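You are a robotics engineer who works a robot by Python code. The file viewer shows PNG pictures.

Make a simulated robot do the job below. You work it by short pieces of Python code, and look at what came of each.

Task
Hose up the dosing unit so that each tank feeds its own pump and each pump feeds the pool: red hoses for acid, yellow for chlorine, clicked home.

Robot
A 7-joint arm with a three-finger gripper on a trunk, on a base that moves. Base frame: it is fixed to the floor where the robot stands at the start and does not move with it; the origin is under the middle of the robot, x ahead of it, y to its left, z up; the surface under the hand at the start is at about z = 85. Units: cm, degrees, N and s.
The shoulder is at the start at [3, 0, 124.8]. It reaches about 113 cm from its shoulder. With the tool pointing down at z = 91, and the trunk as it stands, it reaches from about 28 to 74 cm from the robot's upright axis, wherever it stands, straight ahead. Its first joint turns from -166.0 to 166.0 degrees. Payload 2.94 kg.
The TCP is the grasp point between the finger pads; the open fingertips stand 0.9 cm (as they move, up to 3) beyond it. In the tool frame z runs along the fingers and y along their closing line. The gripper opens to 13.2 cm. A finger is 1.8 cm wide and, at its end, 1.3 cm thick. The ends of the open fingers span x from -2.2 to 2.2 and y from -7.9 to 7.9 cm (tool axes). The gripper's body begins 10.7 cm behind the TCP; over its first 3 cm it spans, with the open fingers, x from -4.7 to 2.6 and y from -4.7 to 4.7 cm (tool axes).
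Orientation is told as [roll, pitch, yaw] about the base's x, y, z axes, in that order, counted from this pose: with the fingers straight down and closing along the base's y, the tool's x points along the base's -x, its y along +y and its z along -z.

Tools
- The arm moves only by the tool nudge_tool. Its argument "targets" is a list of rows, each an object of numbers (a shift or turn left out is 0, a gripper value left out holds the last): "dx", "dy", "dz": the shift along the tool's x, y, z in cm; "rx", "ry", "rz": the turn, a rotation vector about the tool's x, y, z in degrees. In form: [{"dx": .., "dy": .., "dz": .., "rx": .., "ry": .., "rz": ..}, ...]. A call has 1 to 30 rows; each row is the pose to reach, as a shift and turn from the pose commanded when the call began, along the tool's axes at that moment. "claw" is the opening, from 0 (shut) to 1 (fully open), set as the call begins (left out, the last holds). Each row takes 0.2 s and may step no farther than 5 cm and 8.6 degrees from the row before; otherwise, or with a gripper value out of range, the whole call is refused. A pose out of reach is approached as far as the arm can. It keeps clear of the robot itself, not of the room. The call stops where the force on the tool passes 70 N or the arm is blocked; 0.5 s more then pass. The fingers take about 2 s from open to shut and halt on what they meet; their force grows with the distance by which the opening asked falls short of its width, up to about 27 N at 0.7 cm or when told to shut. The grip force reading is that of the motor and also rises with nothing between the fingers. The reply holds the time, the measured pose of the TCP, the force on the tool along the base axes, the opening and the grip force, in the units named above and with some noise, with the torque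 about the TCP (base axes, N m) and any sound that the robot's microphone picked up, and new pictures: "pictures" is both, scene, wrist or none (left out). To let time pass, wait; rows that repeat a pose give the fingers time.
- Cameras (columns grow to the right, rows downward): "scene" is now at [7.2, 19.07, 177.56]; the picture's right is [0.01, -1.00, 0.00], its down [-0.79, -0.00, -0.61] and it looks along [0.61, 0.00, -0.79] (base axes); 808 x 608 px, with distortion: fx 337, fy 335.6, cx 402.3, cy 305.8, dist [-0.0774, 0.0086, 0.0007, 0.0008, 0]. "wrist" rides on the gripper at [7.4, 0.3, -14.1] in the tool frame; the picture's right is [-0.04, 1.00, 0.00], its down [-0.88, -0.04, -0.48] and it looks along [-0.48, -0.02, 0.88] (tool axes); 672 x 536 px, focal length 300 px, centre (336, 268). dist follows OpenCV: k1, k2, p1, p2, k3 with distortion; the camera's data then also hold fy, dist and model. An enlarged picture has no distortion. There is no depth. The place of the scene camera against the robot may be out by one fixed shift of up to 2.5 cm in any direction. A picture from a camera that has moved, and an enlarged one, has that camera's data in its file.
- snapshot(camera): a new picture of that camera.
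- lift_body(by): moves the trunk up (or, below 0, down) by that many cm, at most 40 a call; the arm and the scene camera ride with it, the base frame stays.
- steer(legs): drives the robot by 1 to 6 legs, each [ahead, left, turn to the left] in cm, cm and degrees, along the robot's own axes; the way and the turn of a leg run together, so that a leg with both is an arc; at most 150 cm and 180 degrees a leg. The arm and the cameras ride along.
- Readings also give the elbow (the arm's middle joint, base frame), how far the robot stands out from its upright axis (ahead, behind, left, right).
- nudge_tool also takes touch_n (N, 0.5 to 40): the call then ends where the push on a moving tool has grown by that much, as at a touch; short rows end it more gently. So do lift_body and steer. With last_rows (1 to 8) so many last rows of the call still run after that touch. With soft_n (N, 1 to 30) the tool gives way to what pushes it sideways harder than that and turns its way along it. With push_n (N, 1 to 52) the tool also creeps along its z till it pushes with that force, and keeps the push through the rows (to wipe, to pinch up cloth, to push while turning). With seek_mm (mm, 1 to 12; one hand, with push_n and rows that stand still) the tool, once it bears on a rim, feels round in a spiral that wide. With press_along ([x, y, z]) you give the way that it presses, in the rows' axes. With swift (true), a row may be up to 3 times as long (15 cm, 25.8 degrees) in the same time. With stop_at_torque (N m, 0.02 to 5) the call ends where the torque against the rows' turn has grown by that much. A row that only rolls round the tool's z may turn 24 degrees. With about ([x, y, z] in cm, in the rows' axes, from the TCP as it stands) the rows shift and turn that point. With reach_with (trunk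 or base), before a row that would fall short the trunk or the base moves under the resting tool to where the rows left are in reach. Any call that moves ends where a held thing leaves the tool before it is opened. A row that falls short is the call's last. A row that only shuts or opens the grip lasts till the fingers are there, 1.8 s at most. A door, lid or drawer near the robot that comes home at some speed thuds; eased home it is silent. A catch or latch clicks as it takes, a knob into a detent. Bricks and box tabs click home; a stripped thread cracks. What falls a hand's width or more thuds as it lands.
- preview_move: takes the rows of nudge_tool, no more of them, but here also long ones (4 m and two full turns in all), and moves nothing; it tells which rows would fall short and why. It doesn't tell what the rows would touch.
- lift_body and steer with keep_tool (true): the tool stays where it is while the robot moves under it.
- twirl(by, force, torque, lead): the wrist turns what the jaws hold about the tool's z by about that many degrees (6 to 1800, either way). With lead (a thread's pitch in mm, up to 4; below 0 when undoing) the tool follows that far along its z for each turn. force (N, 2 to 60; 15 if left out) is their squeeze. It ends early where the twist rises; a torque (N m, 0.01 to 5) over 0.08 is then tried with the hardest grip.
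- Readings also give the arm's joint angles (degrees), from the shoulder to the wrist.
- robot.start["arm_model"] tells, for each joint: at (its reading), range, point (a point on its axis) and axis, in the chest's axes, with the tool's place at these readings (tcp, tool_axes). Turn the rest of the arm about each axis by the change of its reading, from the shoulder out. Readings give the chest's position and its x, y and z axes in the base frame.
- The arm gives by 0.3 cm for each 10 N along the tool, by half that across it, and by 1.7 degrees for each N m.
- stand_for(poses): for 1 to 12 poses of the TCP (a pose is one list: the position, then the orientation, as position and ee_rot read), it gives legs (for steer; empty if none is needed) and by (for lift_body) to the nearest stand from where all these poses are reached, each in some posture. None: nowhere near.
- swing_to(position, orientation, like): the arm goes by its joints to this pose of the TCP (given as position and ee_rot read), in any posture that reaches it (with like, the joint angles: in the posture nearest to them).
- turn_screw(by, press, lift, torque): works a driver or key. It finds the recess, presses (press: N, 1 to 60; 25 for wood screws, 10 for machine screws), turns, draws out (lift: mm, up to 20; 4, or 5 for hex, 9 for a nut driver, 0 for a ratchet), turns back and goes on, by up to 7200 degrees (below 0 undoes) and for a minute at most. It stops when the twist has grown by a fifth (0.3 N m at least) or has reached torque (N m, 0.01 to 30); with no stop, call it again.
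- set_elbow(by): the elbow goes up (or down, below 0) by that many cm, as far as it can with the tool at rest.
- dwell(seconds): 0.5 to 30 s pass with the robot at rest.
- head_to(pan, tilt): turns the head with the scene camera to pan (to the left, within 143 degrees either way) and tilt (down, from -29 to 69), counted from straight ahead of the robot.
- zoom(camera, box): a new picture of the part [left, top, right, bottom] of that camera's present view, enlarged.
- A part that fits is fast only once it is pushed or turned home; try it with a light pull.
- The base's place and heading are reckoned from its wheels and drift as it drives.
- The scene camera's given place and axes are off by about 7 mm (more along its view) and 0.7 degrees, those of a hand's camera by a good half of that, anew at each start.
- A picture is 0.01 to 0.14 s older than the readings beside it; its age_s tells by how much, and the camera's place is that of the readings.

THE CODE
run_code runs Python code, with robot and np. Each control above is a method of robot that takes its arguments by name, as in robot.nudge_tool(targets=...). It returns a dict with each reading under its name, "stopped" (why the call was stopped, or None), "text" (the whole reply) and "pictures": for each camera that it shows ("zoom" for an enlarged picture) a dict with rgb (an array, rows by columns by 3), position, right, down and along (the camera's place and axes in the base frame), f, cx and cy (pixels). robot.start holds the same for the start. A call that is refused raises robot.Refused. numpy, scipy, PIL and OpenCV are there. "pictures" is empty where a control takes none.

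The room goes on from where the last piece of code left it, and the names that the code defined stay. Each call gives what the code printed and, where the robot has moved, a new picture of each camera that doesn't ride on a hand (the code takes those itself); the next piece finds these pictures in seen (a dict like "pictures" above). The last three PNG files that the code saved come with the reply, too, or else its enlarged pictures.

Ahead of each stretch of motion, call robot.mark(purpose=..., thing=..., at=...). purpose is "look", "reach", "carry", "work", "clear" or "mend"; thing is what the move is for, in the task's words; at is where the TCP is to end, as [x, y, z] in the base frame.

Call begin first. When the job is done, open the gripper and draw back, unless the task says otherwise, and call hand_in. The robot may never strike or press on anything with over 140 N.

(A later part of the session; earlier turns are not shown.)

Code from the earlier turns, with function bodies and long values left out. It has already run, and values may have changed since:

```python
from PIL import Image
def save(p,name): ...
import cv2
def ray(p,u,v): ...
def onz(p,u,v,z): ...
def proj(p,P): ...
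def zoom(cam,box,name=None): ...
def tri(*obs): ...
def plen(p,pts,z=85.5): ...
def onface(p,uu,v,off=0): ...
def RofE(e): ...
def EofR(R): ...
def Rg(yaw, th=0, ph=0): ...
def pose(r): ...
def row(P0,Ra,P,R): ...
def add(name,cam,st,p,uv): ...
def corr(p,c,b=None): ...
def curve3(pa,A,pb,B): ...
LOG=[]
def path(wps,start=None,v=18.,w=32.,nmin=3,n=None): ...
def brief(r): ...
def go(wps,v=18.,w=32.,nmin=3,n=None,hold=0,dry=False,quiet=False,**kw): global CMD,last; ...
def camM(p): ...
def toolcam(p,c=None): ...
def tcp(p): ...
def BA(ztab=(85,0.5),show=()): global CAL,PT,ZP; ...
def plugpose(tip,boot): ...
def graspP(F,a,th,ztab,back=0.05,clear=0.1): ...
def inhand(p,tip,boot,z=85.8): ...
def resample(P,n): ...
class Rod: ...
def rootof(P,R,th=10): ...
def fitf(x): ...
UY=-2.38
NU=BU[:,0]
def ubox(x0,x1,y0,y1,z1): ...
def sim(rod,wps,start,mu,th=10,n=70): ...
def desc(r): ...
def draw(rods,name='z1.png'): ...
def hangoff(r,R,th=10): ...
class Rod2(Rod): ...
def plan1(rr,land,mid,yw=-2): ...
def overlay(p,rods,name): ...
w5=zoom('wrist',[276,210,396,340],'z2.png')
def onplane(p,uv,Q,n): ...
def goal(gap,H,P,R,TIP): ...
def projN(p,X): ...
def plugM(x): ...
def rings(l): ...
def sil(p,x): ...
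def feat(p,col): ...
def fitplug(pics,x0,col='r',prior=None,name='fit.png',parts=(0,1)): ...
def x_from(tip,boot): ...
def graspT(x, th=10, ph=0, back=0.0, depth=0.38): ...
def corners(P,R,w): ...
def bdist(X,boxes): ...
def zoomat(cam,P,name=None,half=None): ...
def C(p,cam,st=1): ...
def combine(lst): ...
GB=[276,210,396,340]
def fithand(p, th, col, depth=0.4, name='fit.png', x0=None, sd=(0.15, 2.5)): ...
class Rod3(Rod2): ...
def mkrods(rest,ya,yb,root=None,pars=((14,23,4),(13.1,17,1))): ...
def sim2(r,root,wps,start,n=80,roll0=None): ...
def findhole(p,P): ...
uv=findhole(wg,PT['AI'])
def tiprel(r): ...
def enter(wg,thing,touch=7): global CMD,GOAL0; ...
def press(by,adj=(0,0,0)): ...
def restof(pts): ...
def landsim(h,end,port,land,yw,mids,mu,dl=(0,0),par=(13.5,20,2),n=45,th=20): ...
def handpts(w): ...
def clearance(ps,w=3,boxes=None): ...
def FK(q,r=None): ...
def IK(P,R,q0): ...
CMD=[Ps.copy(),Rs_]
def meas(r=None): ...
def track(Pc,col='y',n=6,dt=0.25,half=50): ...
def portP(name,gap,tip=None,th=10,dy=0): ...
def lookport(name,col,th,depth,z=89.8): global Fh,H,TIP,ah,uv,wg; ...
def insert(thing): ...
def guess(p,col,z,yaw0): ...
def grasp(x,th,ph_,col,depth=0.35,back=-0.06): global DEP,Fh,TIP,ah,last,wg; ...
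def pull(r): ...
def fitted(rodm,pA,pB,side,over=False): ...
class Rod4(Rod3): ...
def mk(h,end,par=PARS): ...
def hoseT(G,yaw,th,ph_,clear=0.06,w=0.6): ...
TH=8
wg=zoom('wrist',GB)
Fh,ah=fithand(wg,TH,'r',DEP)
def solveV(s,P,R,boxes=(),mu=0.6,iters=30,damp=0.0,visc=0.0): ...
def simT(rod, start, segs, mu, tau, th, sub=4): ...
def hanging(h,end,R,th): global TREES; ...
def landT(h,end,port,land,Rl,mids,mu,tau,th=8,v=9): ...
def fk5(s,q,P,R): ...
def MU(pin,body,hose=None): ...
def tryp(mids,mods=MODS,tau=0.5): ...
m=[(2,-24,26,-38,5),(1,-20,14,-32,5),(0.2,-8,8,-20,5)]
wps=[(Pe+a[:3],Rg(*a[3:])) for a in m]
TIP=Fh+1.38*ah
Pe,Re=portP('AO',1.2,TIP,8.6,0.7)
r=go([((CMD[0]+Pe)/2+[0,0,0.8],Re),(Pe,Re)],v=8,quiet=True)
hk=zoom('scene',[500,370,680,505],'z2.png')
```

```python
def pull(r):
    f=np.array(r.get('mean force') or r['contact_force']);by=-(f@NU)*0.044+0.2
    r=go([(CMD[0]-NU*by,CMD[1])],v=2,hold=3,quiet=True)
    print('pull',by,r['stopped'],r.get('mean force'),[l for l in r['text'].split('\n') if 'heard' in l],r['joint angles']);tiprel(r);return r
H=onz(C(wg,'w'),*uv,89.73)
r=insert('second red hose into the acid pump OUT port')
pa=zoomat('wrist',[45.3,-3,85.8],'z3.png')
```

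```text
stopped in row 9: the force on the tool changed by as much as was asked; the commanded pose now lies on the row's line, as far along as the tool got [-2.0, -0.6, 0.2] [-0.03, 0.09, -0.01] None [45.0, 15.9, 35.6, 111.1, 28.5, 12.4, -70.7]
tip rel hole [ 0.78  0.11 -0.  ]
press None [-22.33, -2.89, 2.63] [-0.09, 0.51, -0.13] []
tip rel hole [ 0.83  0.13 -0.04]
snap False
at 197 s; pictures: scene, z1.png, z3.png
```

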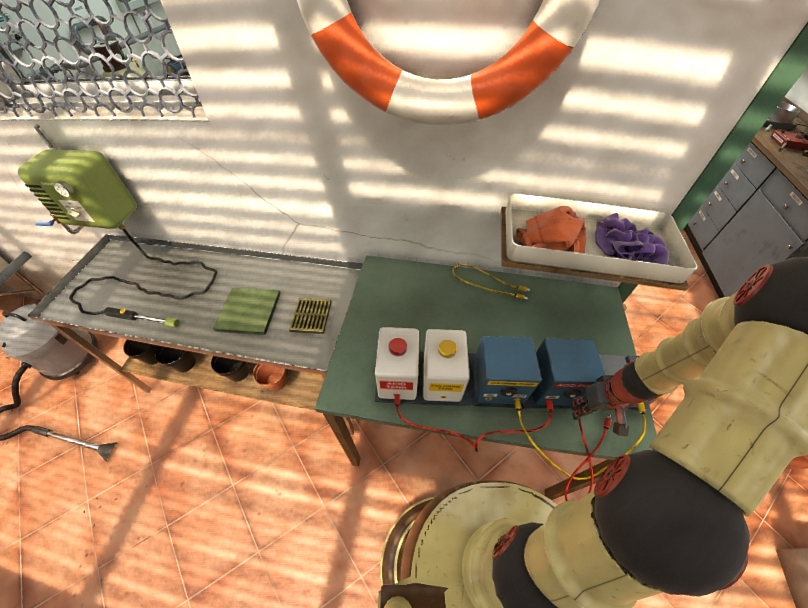

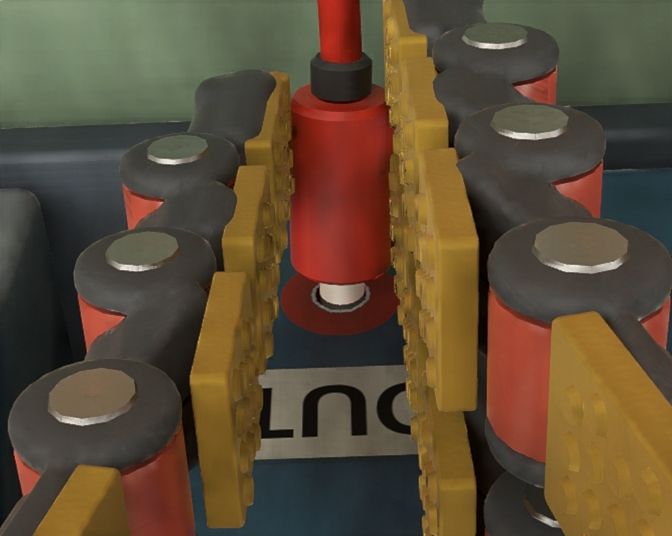

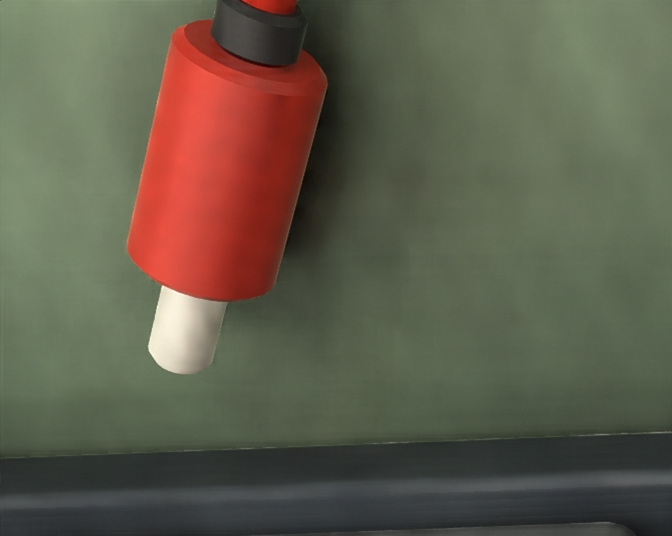

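```python
wbefore=wg
robot.mark(purpose='mend',thing='second red hose at the acid pump OUT port',at=[float(t) for t in GOAL0+NU*0.8])
r=go([(CMD[0]-NU*0.95+[0,-0.05,0],CMD[1])],v=2,hold=3);tiprel(r)
wg=zoom('wrist',GB)
a=cv2.resize(wbefore['rgb'][30:440,240:440],None,fx=2.5,fy=2.5,interpolation=cv2.INTER_CUBIC);b=cv2.resize(wg['rgb'][30:440,240:440],None,fx=2.5,fy=2.5,interpolation=cv2.INTER_CUBIC);c=cv2.resize(w5['rgb'][30:440,240:440],None,fx=2.5,fy=2.5,interpolation=cv2.INTER_CUBIC)
Image.fromarray(np.hstack([c,a,b])).save('z1.png')
pb=zoomat('scene',[46,5,90],'z2.png',half=30)
```

```text
time: 198.2
position: [45.79, 5.55, 92.43]
ee_rot: [0.1, -8.5, -1.5]
contact_force: [-0.1, 2.3, 0.1]
mean force: [-0.61, 1.82, 0.07]
ft_torque: [0.07, 0.07, 0.13]
gripper_width: 1.5
finger_force: 21.6
joint angles: [45.1, 16.0, 35.7, 110.7, 28.4, 12.9, -70.8]
elbow: [29.68, 17.08, 157.2]
joints allow a turn about the tool's z of: [260.0, -110.0]
trunk travel left (down, up): [-31.5, 22.5]
stopped None cmd [45.817  5.492 92.387] [ 0.   -8.6  -1.68]
tip rel hole [0.91 0.08 0.05]
at 198 s; pictures: scene, z1.png, z2.png
```

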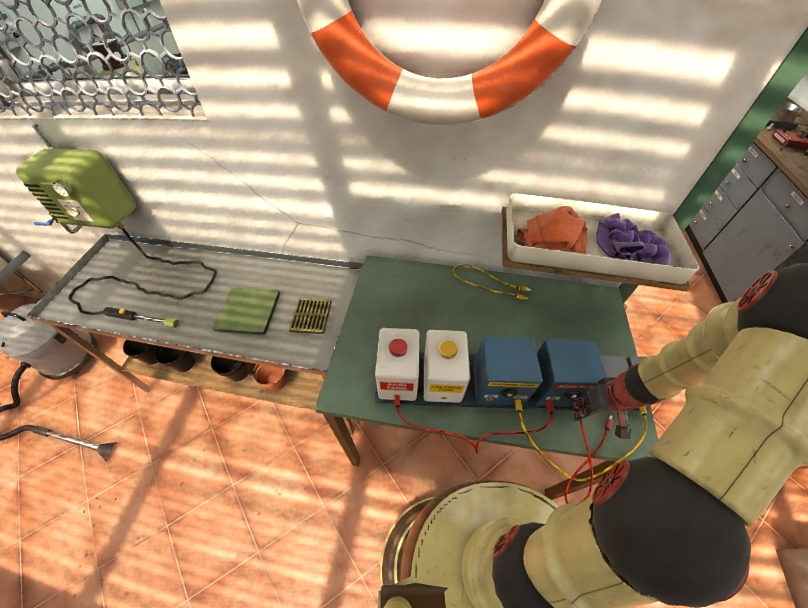

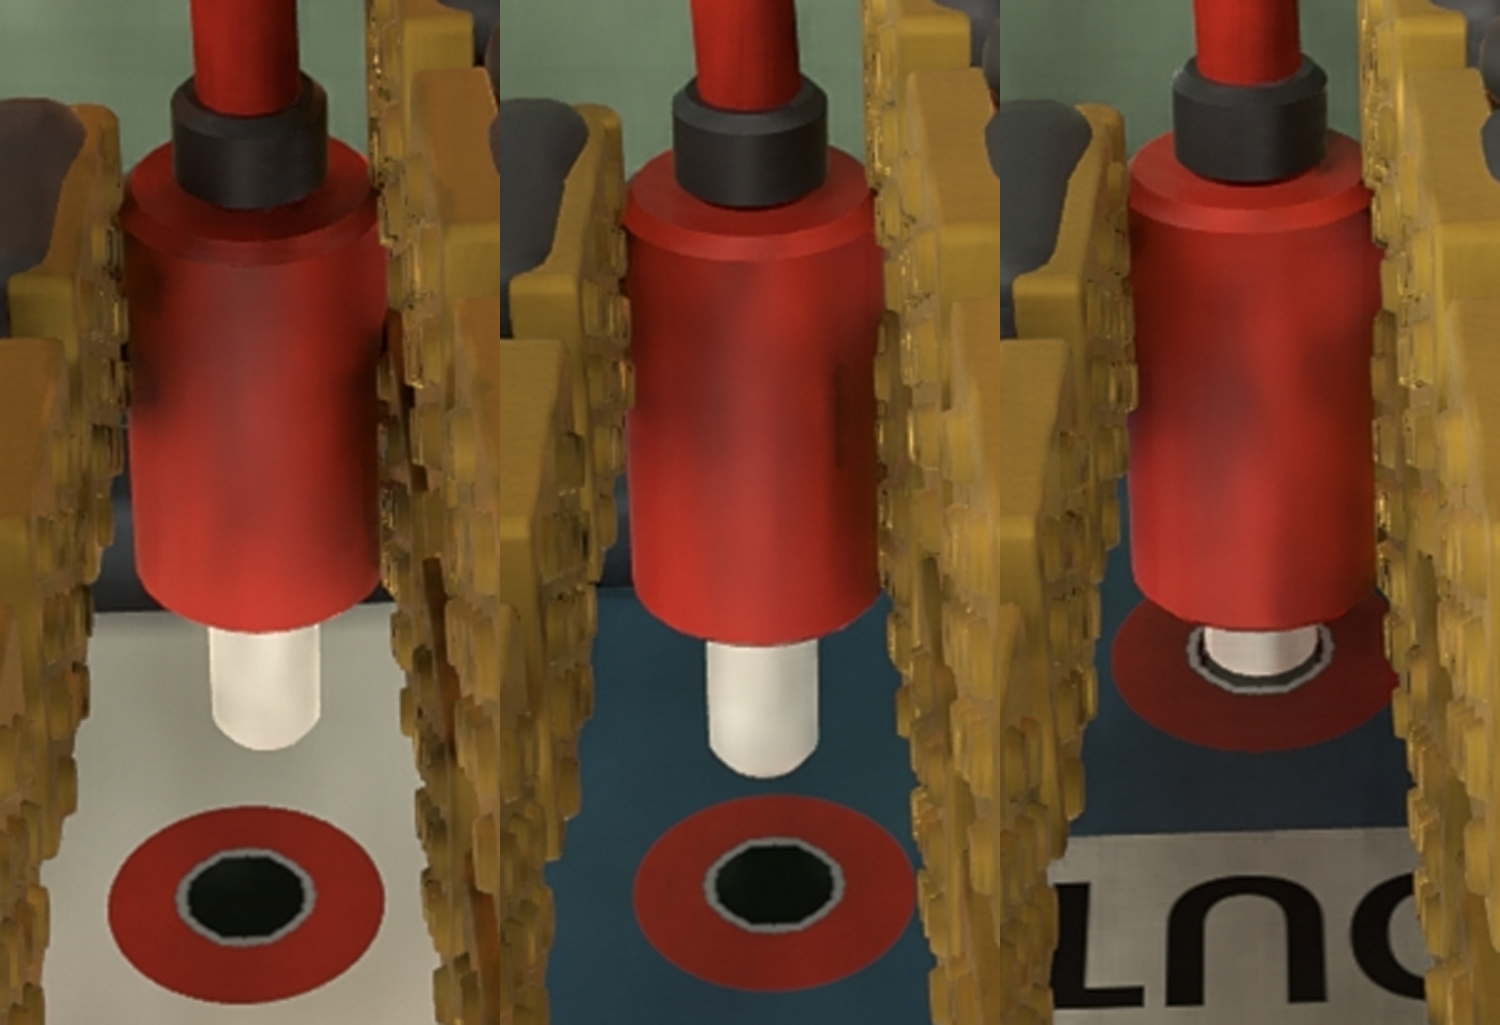

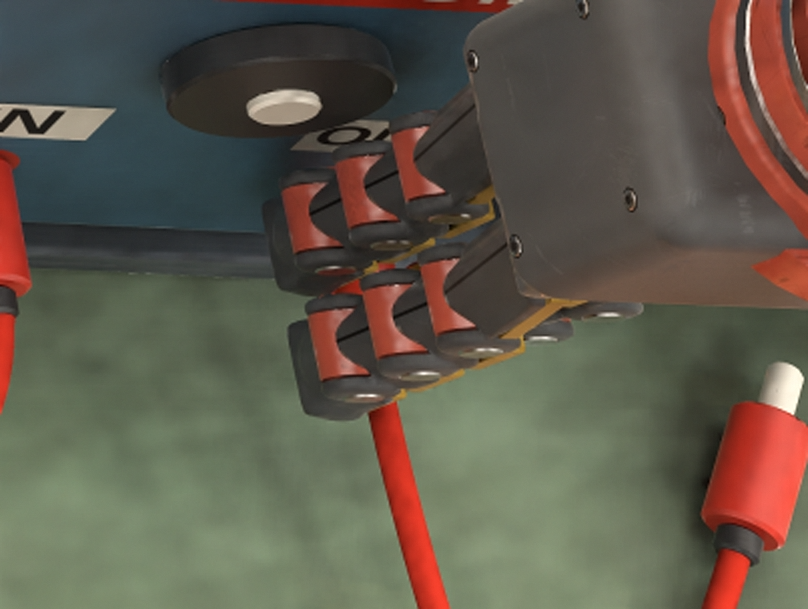

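```python
piv=np.array([-3.2,0,2.85]);Pp=CMD[0]+CMD[1]@piv
Ra_=Rg(-1.7,5);Rb_=Rg(-1,3)
r=go([(Pp-NU*0.3-Ra_@piv,Ra_),(Pp-NU*1.6-Rb_@piv,Rb_)],v=1.5,w=6,touch_n=10);wg=zoom('wrist',GB,'z1.png');assert not r['stopped']
x2=np.array([45.9,4.6,85.8,12,0]);P2,R2=graspT(x2,2,0,back=-0.05,depth=0.15)
r=go([(P2+[0,0.2,2.2],Rg(7,2)),(P2,R2)],v=4,touch_n=3.5,quiet=True);print(r['stopped'],r['contact_force'],meas()[0]-P2)
r=robot.nudge_tool(targets=[{}],claw=0.19);last=r;print(r['gripper_width'],r['contact_force'])
w9=robot.snapshot(camera='wrist')['pictures']['wrist'];save(w9,'w.png')
pa=zoomat('wrist',x2[:3]-[1,.2,0])
xA=fitplug([pa],x2,'r',prior={2:(85.8,0.05),4:(0,1)})
```

```text
time: 200.4
position: [44.34, 5.48, 92.7]
ee_rot: [0.1, -2.9, -0.9]
contact_force: [-0.7, -0.9, -0.2]
ft_torque: [0.01, -0.01, -0.03]
gripper_width: 1.45
finger_force: 21.3
joint angles: [44.0, 20.5, 27.6, 114.5, 8.3, 15.2, -50.9]
elbow: [30.71, 16.88, 157.62]
joints allow a turn about the tool's z of: [220.0, -120.0]
trunk travel left (down, up): [-31.5, 22.5]
stopped None cmd [44.462  5.512 92.726] [-0. -3. -1.]
None [-0.6, 0.8, 1.2] [-0.074  0.003 -0.097]
2.55 [-0.4, 0.9, -0.9]
plug [45.829  4.384 85.796  8.604 -0.065] rms 0.63 103
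at 204 s; pictures: scene, z1.png, w.png, fit.png
```

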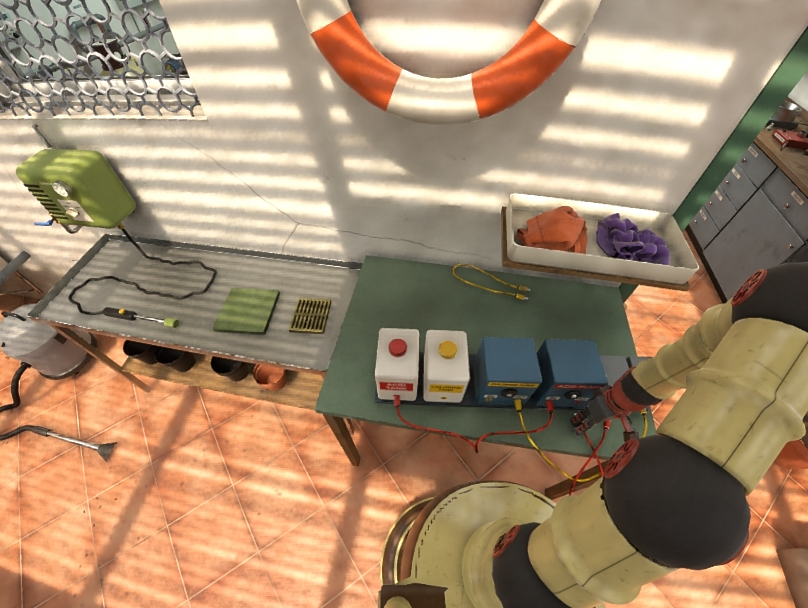

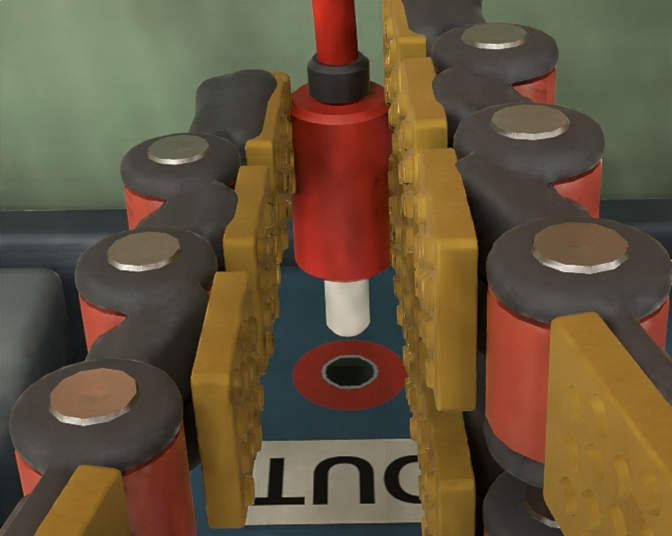

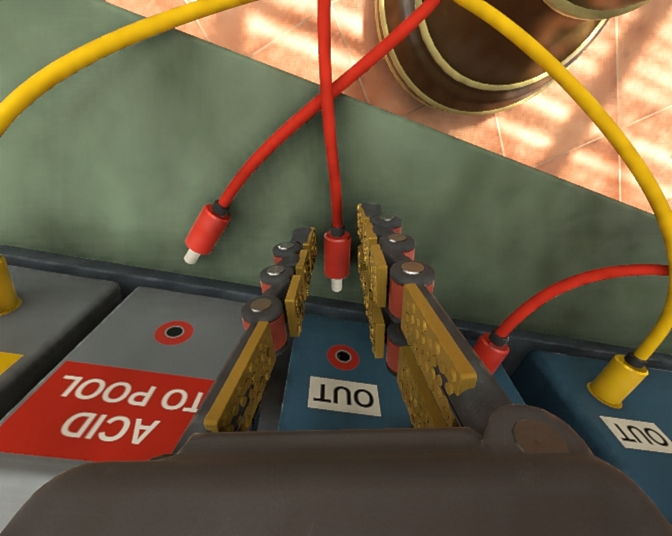

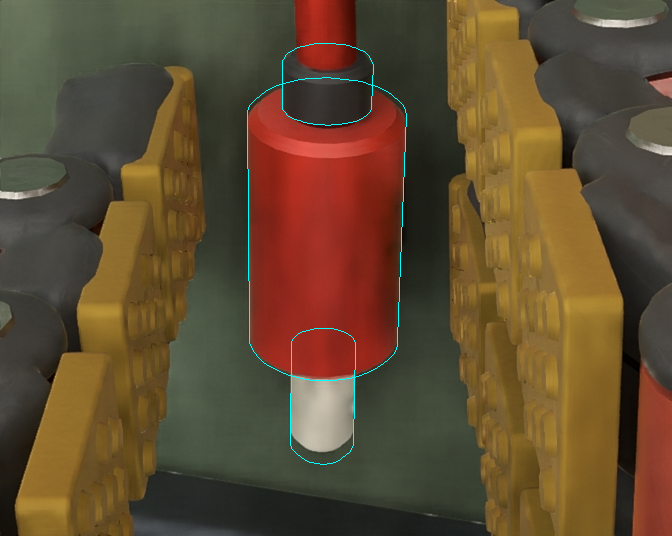

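```python
for p0 in (-3,-6):
    xA=fitplug([pa],np.r_[xA[:4],p0],'r',prior={2:(85.8,0.03)})
print(fithand(wbefore,8,'r',0.4,name='z1.png',sd=(0.05,50)))
print(fithand(w5,10,'r',0.33,name='z1.png',sd=(0.05,50)))
```

```text
plug [45.754  4.371 85.799  8.6   -6.983] rms 0.25 87
plug [45.754  4.371 85.799  8.599 -6.984] rms 0.25 87
plug [ 2.68  -0.055 -2.579 -1.06   1.099] rms 1.11 107
nominal front 2.6
(array([-2.295, -0.055,  2.927]), array([-0.993, -0.019,  0.12 ]))
plug [ 2.727 -0.038 -2.63  -1.022 -1.116] rms 1.03 104
nominal front 2.69
(array([-2.228, -0.038,  3.064]), array([-0.981, -0.018,  0.193]))
at 204 s; pictures: fit.png, z1.png
```

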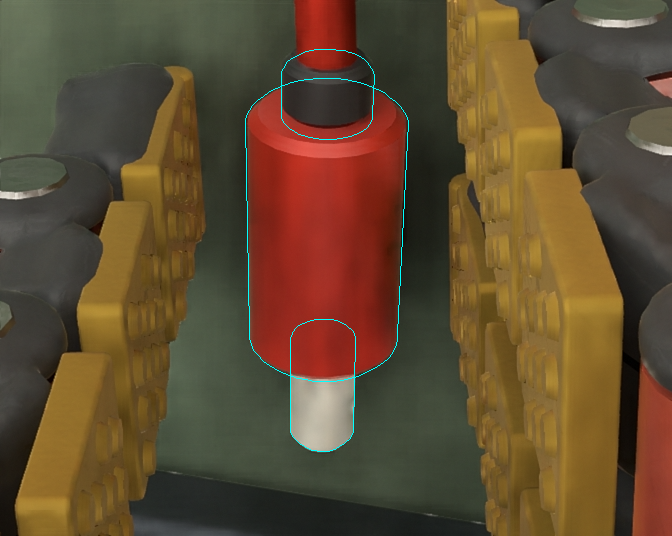

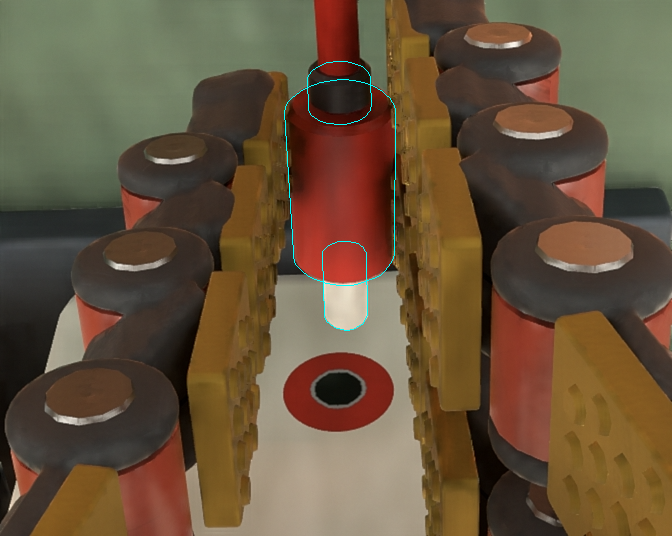

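```python
xA[4]=-5.5;xA[0]+=0.02;TH=10
grasp(xA,TH,0,'r',0.58,back=-0.1) if False else None
Pg,R=graspT(xA,TH,0,back=-0.1,depth=0.58);off=CMD[0]-tcp(pa['raw'])[0];print(off,Pg-CMD[0],clearance([(Pg,R)],2.6))
assert clearance([(Pg,R)],2.6)[0][0]>0.3
r=go([(Pg+off,R)],v=2,w=8,touch_n=4,quiet=True);rel=R.T@(meas()[0]-Pg);print(r['stopped'],rel);DEP=0.58+rel[2]*0.5
zoom('wrist',GB,'z1.png')
r=robot.nudge_tool(targets=[{}],claw=0.0);last=r;print(r['gripper_width'],r['finger_force'],r['mean force'])
wg=zoom('wrist',GB);Fh,ah=fithand(wg,TH,'r',DEP,sd=(0.08,50));TIP=Fh+1.38*ah;print(Fh,ah)
def cmpimg(*ps): Image.fromarray(np.hstack([cv2.resize(p['rgb'][30:440,240:440],None,fx=2.5,fy=2.5,interpolation=cv2.INTER_CUBIC) for p in ps])).save('cmp.png')
cmpimg(w5,wg)
```

```text
[0.128 0.119 0.191] [-0.244 -0.111 -0.238] ((np.float64(1.55), 0, array([ -4.7,   0. , -10.7,   0. ])), np.float64(0.25))
None [-0.066  0.075 -0.174]
1.58 27.1 [0.06, -0.04, -0.05]
plug [ 2.603 -0.009 -2.481  0.131 -0.418] rms 1.03 105
nominal front 2.69
[-2.132 -0.009  2.896] [-0.984  0.002  0.181]
at 207 s; pictures: scene, z1.png, fit.png, cmp.png
```

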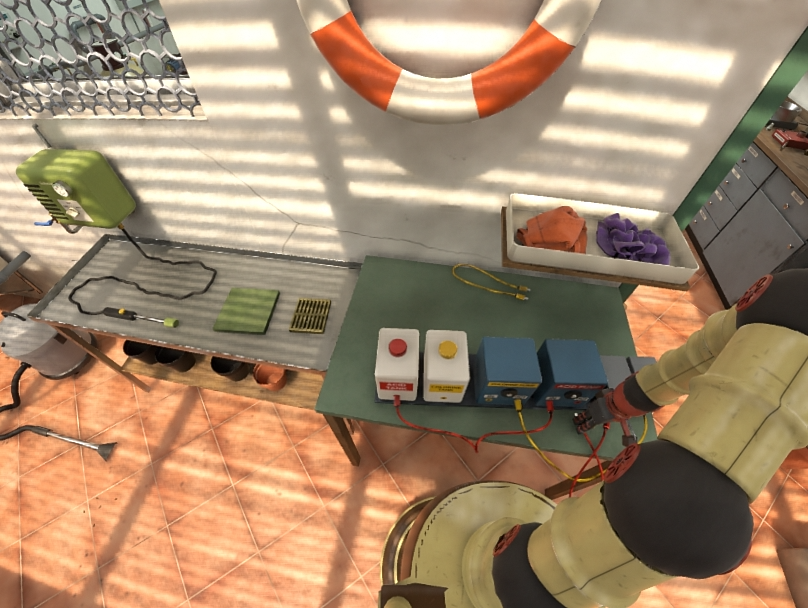

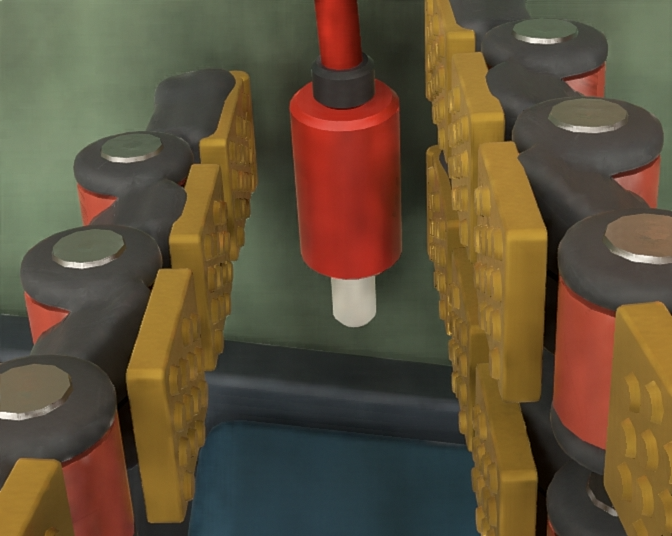

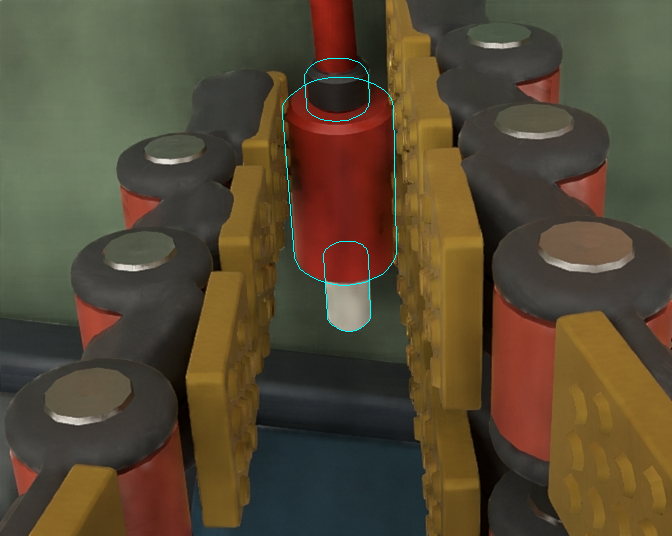

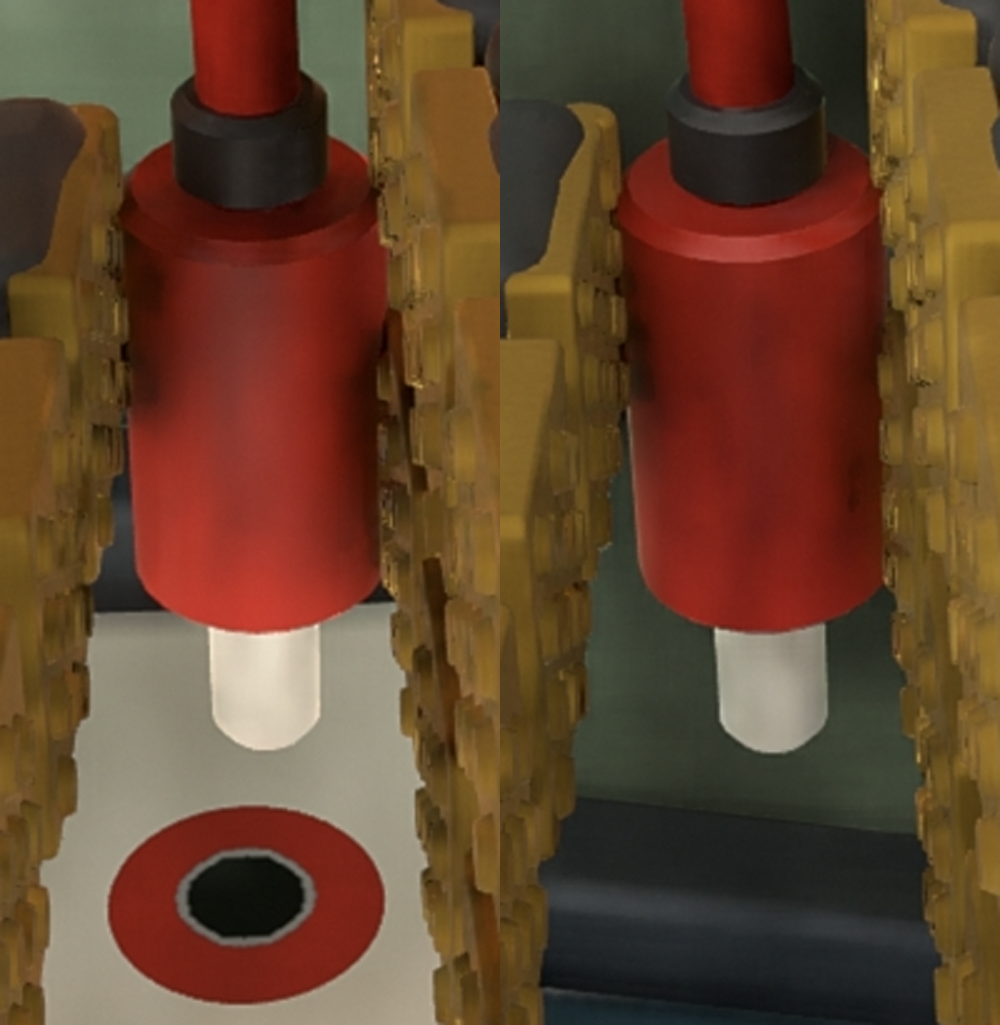

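```python
DP=np.array([0.12,0.0,0])
Pe,Re=portP('AO',1.2,TIP,TH,0)
robot.mark(purpose='carry',thing='second red hose to the acid pump OUT port',at=[float(t) for t in Pe])
r=go([(Pe,Re)],v=6,w=15,quiet=True);print(r['stopped'],r['position'],r['gripper_width'],r['joint angles']);save(r['w'],'w.png')
wprev=wg;lookport('AO','r',TH,DEP);cmpimg(wprev,wg)
```

```text
None [43.66, 5.53, 92.23] 1.58 [47.3, 12.4, 40.1, 111.0, 36.7, 11.6, -80.4]
plug [ 2.657 -0.013 -2.543 -0.122 -0.104] rms 1.07 105
nominal front 2.69
hole px [354.874 381.353] pred [354.596 378.061] size [0.8  0.54]
H [49.081  5.334 89.8  ] map [49.023  5.334 89.78 ] tip [47.824  5.329 89.635] axis [ 1.    -0.004 -0.005]
at 209 s; pictures: scene, w.png, fit.png, cmp.png
```

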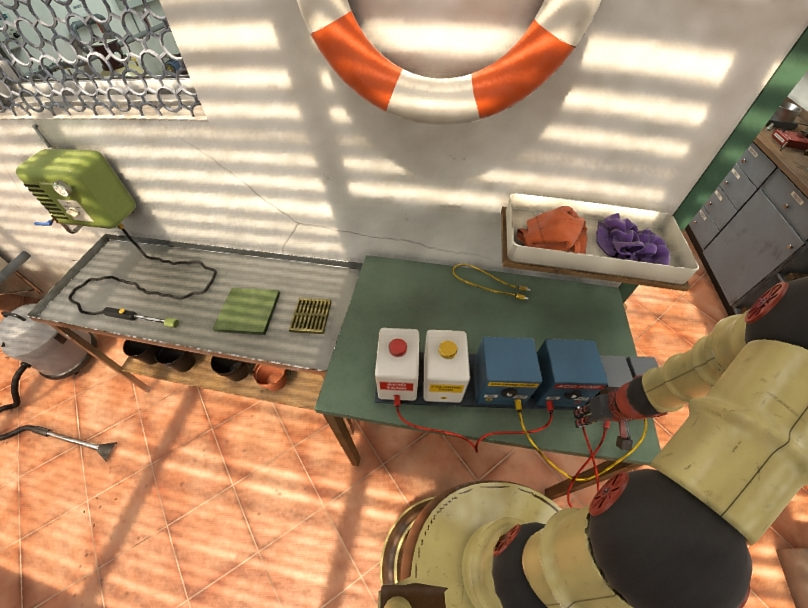

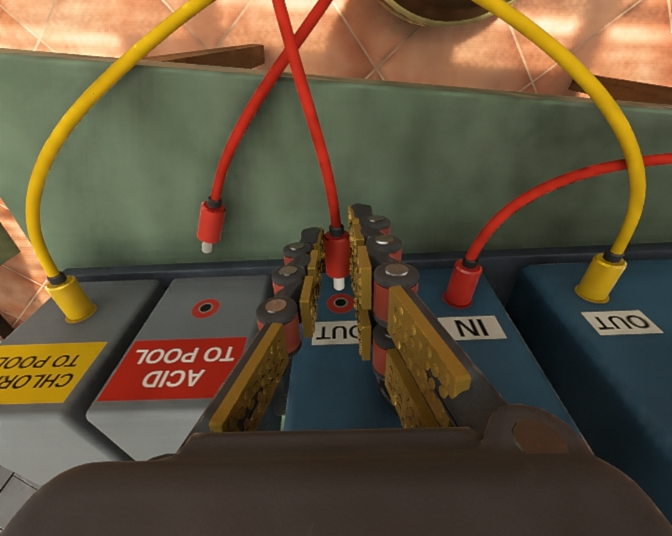

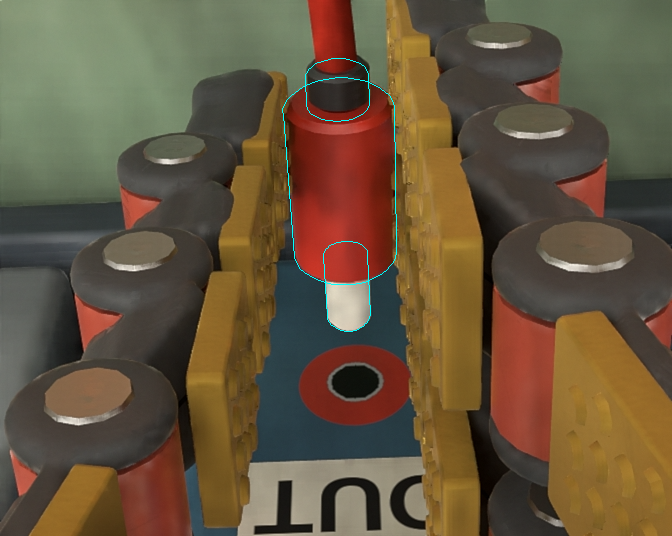

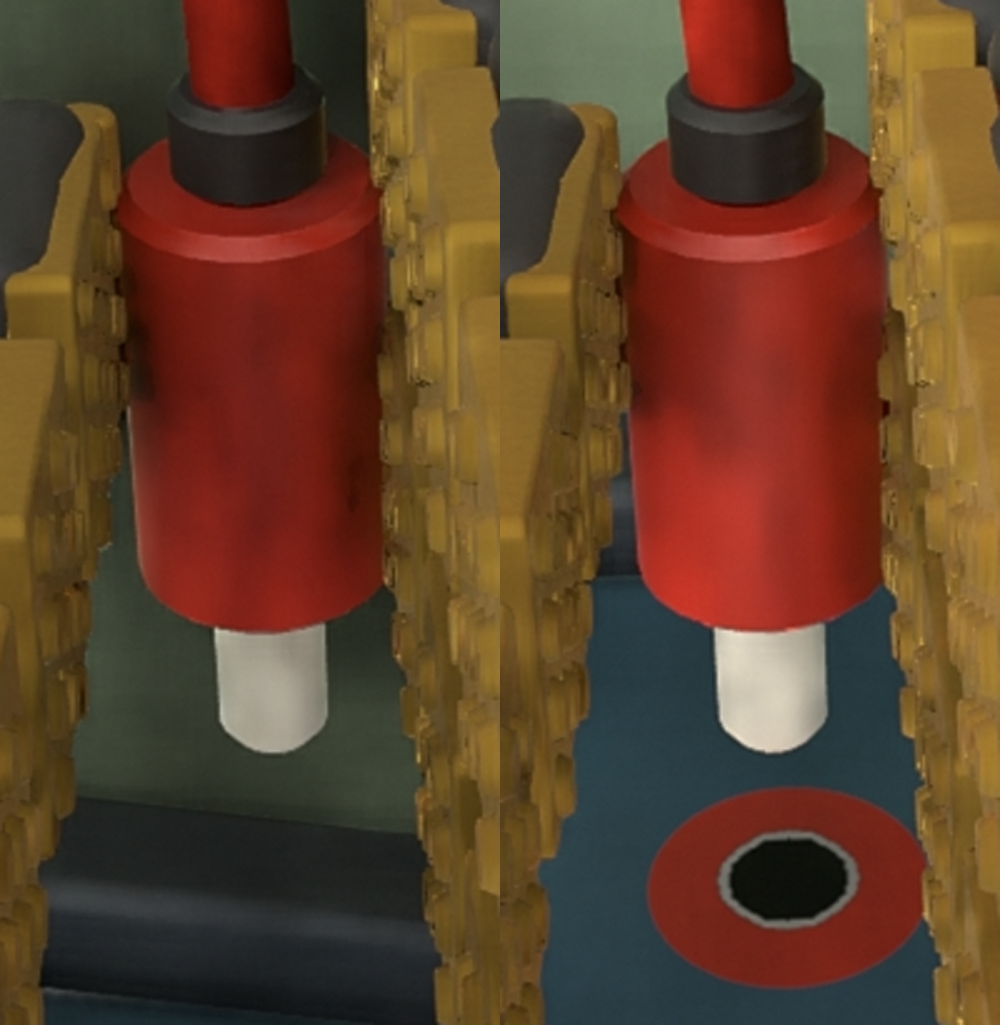

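```python
H=onz(C(wg,'w'),*uv,89.77)
r=insert('second red hose into the acid pump OUT port')
pa=zoomat('wrist',[44.3,-3.8,85.8],'z3.png')
```

```text
stopped in row 10: the force on the tool changed by as much as was asked; the commanded pose now lies on the row's line, as far along as the tool got [-0.2, 0.0, -1.3] [0.02, 0.05, 0.02] None [45.3, 14.9, 37.0, 110.9, 33.9, 11.8, -75.6]
tip rel hole [ 0.59  0.03 -0.05]
press stopped in row 9: the force on the tool changed by as much as was asked; the commanded pose now lies on the row's line, as far along as the tool got None [-0.07, 0.22, -0.1] []
tip rel hole [ 0.81  0.05 -0.15]
snap False
at 213 s; pictures: scene, z1.png, z3.png
```

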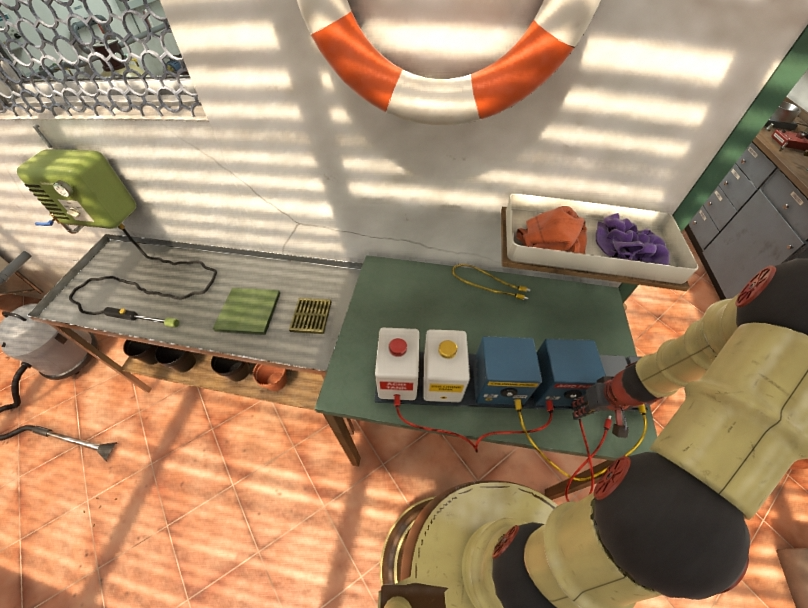

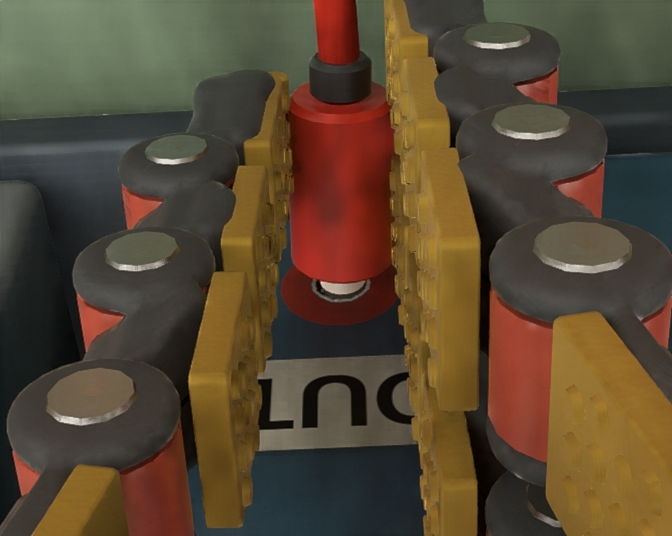

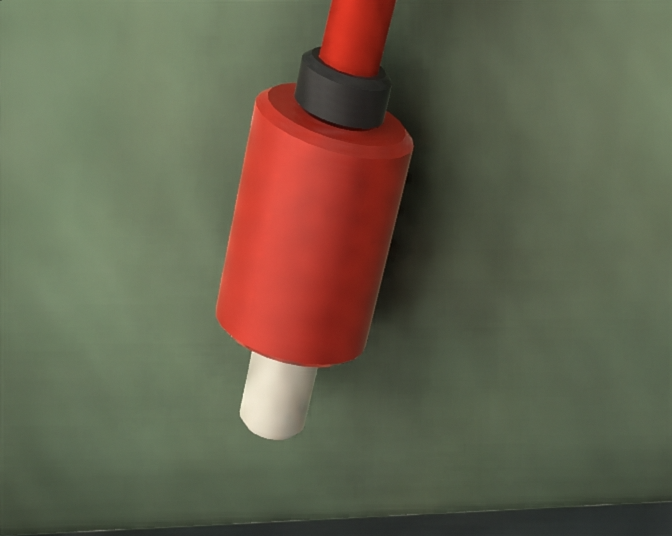

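```python
print(r['text']);wnow=zoom('wrist',GB);cmpimg(wg,wnow)
print(GOAL0,CMD[0],EofR(CMD[1]))
print(fithand(wnow,10,'r',0.45,sd=(0.1,50)))
w9=robot.snapshot(camera='wrist')['pictures']['wrist'];save(w9,'w.png')
```

```text
time: 213.3
position: [46.07, 5.53, 92.29]
ee_rot: [0.1, -8.6, -3.0]
contact_force: [-9.6, -2.9, 3.9]
ft_torque: [-0.07, 0.22, -0.1]
gripper_width: 1.52
finger_force: 26.7
joint angles: [44.4, 17.6, 33.3, 112.1, 28.9, 12.0, -69.5]
elbow: [30.36, 16.79, 157.03]
joints allow a turn about the tool's z of: [260.0, -110.0]
trunk travel left (down, up): [-31.5, 22.5]
robot x, y, heading: [8.32, 35.53, -0.1]
stands out: [40.7, 28.4, 27.0, 35.9]
chest position: [8.3, 35.55, 125.02]
chest axes: [[1.0, 0.0035, -0.0014], [-0.0035, 1.0, 0.0019], [0.0014, -0.0019, 1.0]]
head pan, tilt: [0.3, 51.9]
stopped in row 9: the force on the tool changed by as much as was asked; the commanded pose now lies on the row's line, as far along as the tool got
[45.132  5.558 92.406] [46.07  5.53 92.29] [ 0.1 -8.6 -3. ]
plug [ 2.889 -0.098 -2.52  -2.538 23.552] rms 0.97 94
nominal front 2.69
(array([-2.407, -0.098,  2.983]), array([-0.971, -0.041, -0.234]))
at 213 s; pictures: cmp.png, fit.png, w.png
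```

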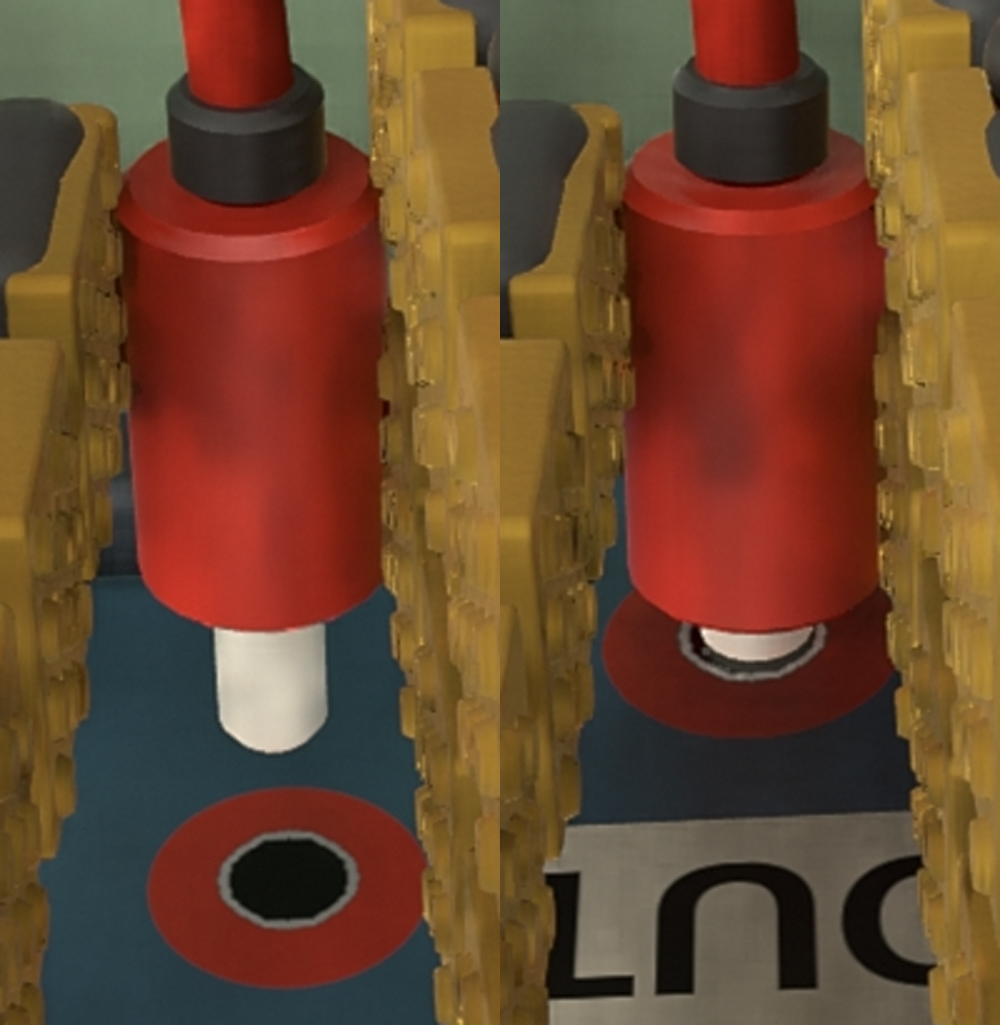

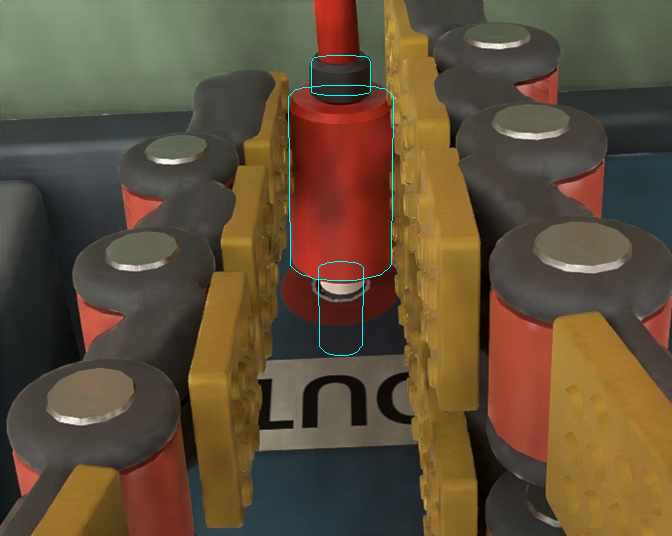

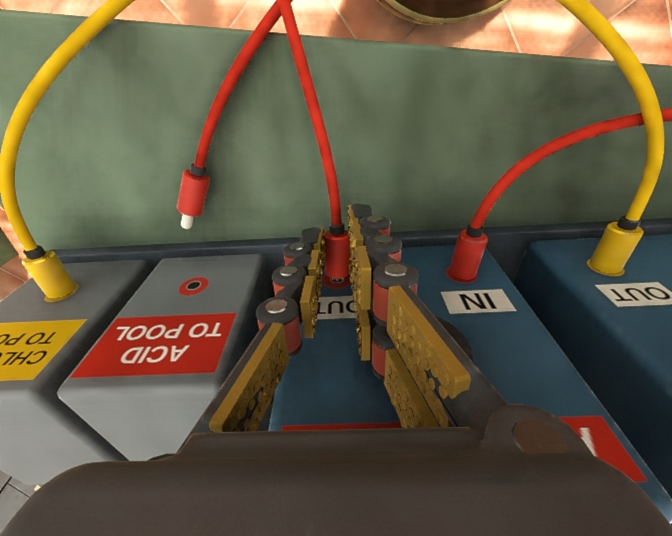

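```python
print([ (l[2][0]-(l[0][0]+tcp(l[1])[0])/2).round(2) for l in LOG[-6:]])
Pm,Rm=meas();piv=np.array([-3.1,-0.05,2.95]);Pp=Pm+Rm@piv;print(Pp)
CMD=[GOAL0+NU*1.35,Rg(UY,10)]
Rn=Rg(UY+0.7,3.2,15);Pn=Pp-Rn@piv-NU*0.05+[0,0,0.08]
print(clearance([(Pn+NU*0.65,Rn)],1.5))
robot.mark(purpose='mend',thing='second red hose at the acid pump OUT port',at=[float(t) for t in Pn])
Rh=Rg(UY+0.4,6,3)
r=go([(Pp-Rh@piv+[0,0,0.08],Rh),(Pn,Rn)],v=2,w=12,hold=3)
wnow2=zoom('wrist',GB);cmpimg(wnow,wnow2)
```

```text
[array([0.09, 0.03, 0.1 ]), array([ 0.07, -0.  ,  0.1 ]), array([0.09, 0.04, 0.01]), array([0.12, 0.03, 0.06]), array([ 0.  , -0.04, -0.02]), array([ 0.12, -0.03,  0.04])]
[49.454  5.33  89.802]
((np.float64(-0.36), 0, array([-1.3,  1.8,  0.3,  1.1])), np.float64(-0.31))
time: 215.9
position: [45.88, 4.87, 92.52]
ee_rot: [15.3, -2.1, -2.5]
contact_force: [3.6, 0.7, 2.7]
mean force: [2.42, 0.55, 1.94]
ft_torque: [-0.01, -0.21, 0.03]
gripper_width: 1.52
finger_force: 27.0
joint angles: [49.0, 27.3, 25.1, 105.2, 21.9, 33.8, -66.0]
elbow: [31.2, 12.91, 155.11]
joints allow a turn about the tool's z of: [240.0, -110.0]
trunk travel left (down, up): [-31.5, 22.5]
stopped None cmd [46.126  4.759 92.572] [15.022 -3.091 -2.509]
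at 216 s; pictures: scene, cmp.png
```

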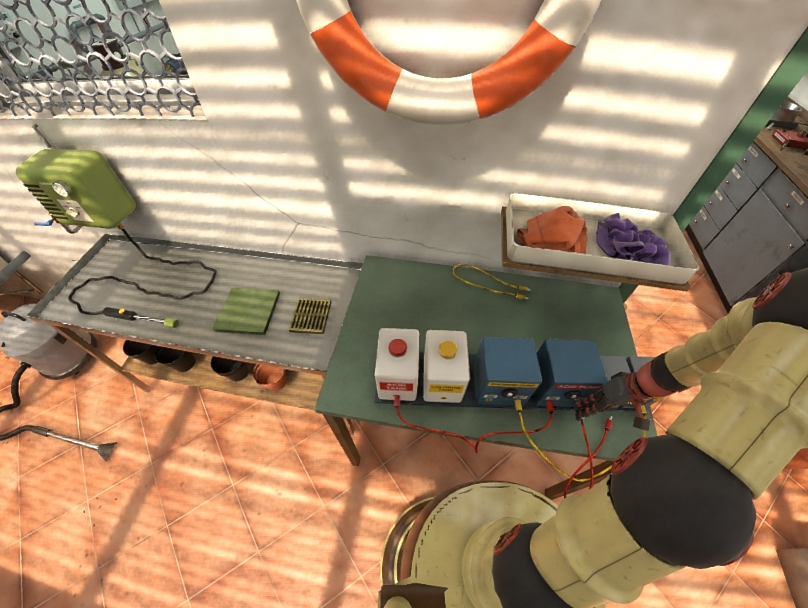

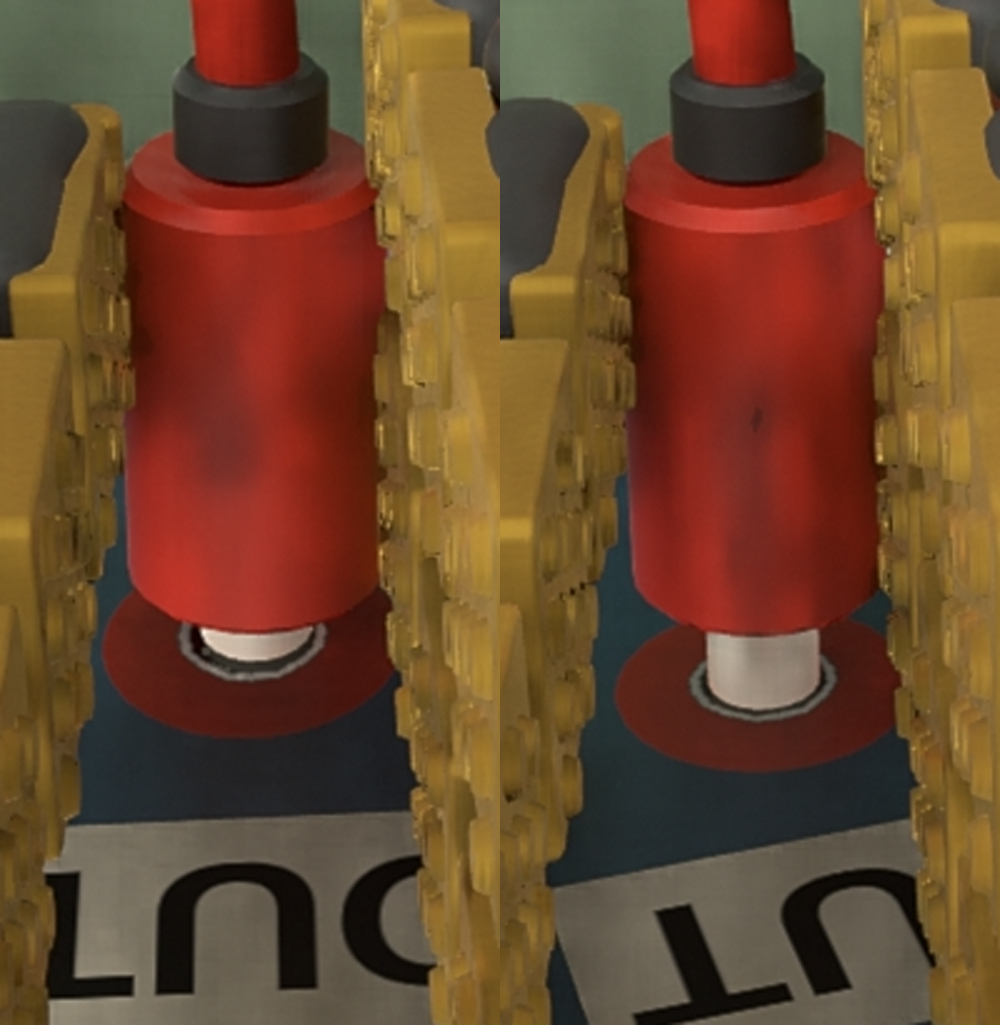

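```python
CMD[1]=meas()[1]
robot.mark(purpose='work',thing='second red hose into the acid pump OUT port',at=[float(t) for t in CMD[0]+NU*0.8])
r=go([(CMD[0]+NU*1.05+[0,0.0,0.16],CMD[1])],v=1.2,touch_n=28,hold=3)
wnow3=zoom('wrist',GB);cmpimg(wnow2,wnow3)
```

```text
time: 218.1
position: [46.63, 4.86, 92.61]
ee_rot: [15.2, -1.6, -2.8]
contact_force: [-9.4, -4.3, 2.8]
mean force: [-9.81, -3.84, 2.85]
ft_torque: [-0.08, 0.2, -0.04]
gripper_width: 1.52
finger_force: 27.3
joint angles: [48.0, 28.0, 24.7, 104.3, 21.1, 34.4, -64.0]
elbow: [31.62, 12.85, 155.01]
joints allow a turn about the tool's z of: [230.0, -110.0]
trunk travel left (down, up): [-31.5, 22.5]
heard: snap
stopped None cmd [47.175  4.715 92.732] [15.208 -2.079 -2.594]
at 218 s; pictures: scene, cmp.png
```

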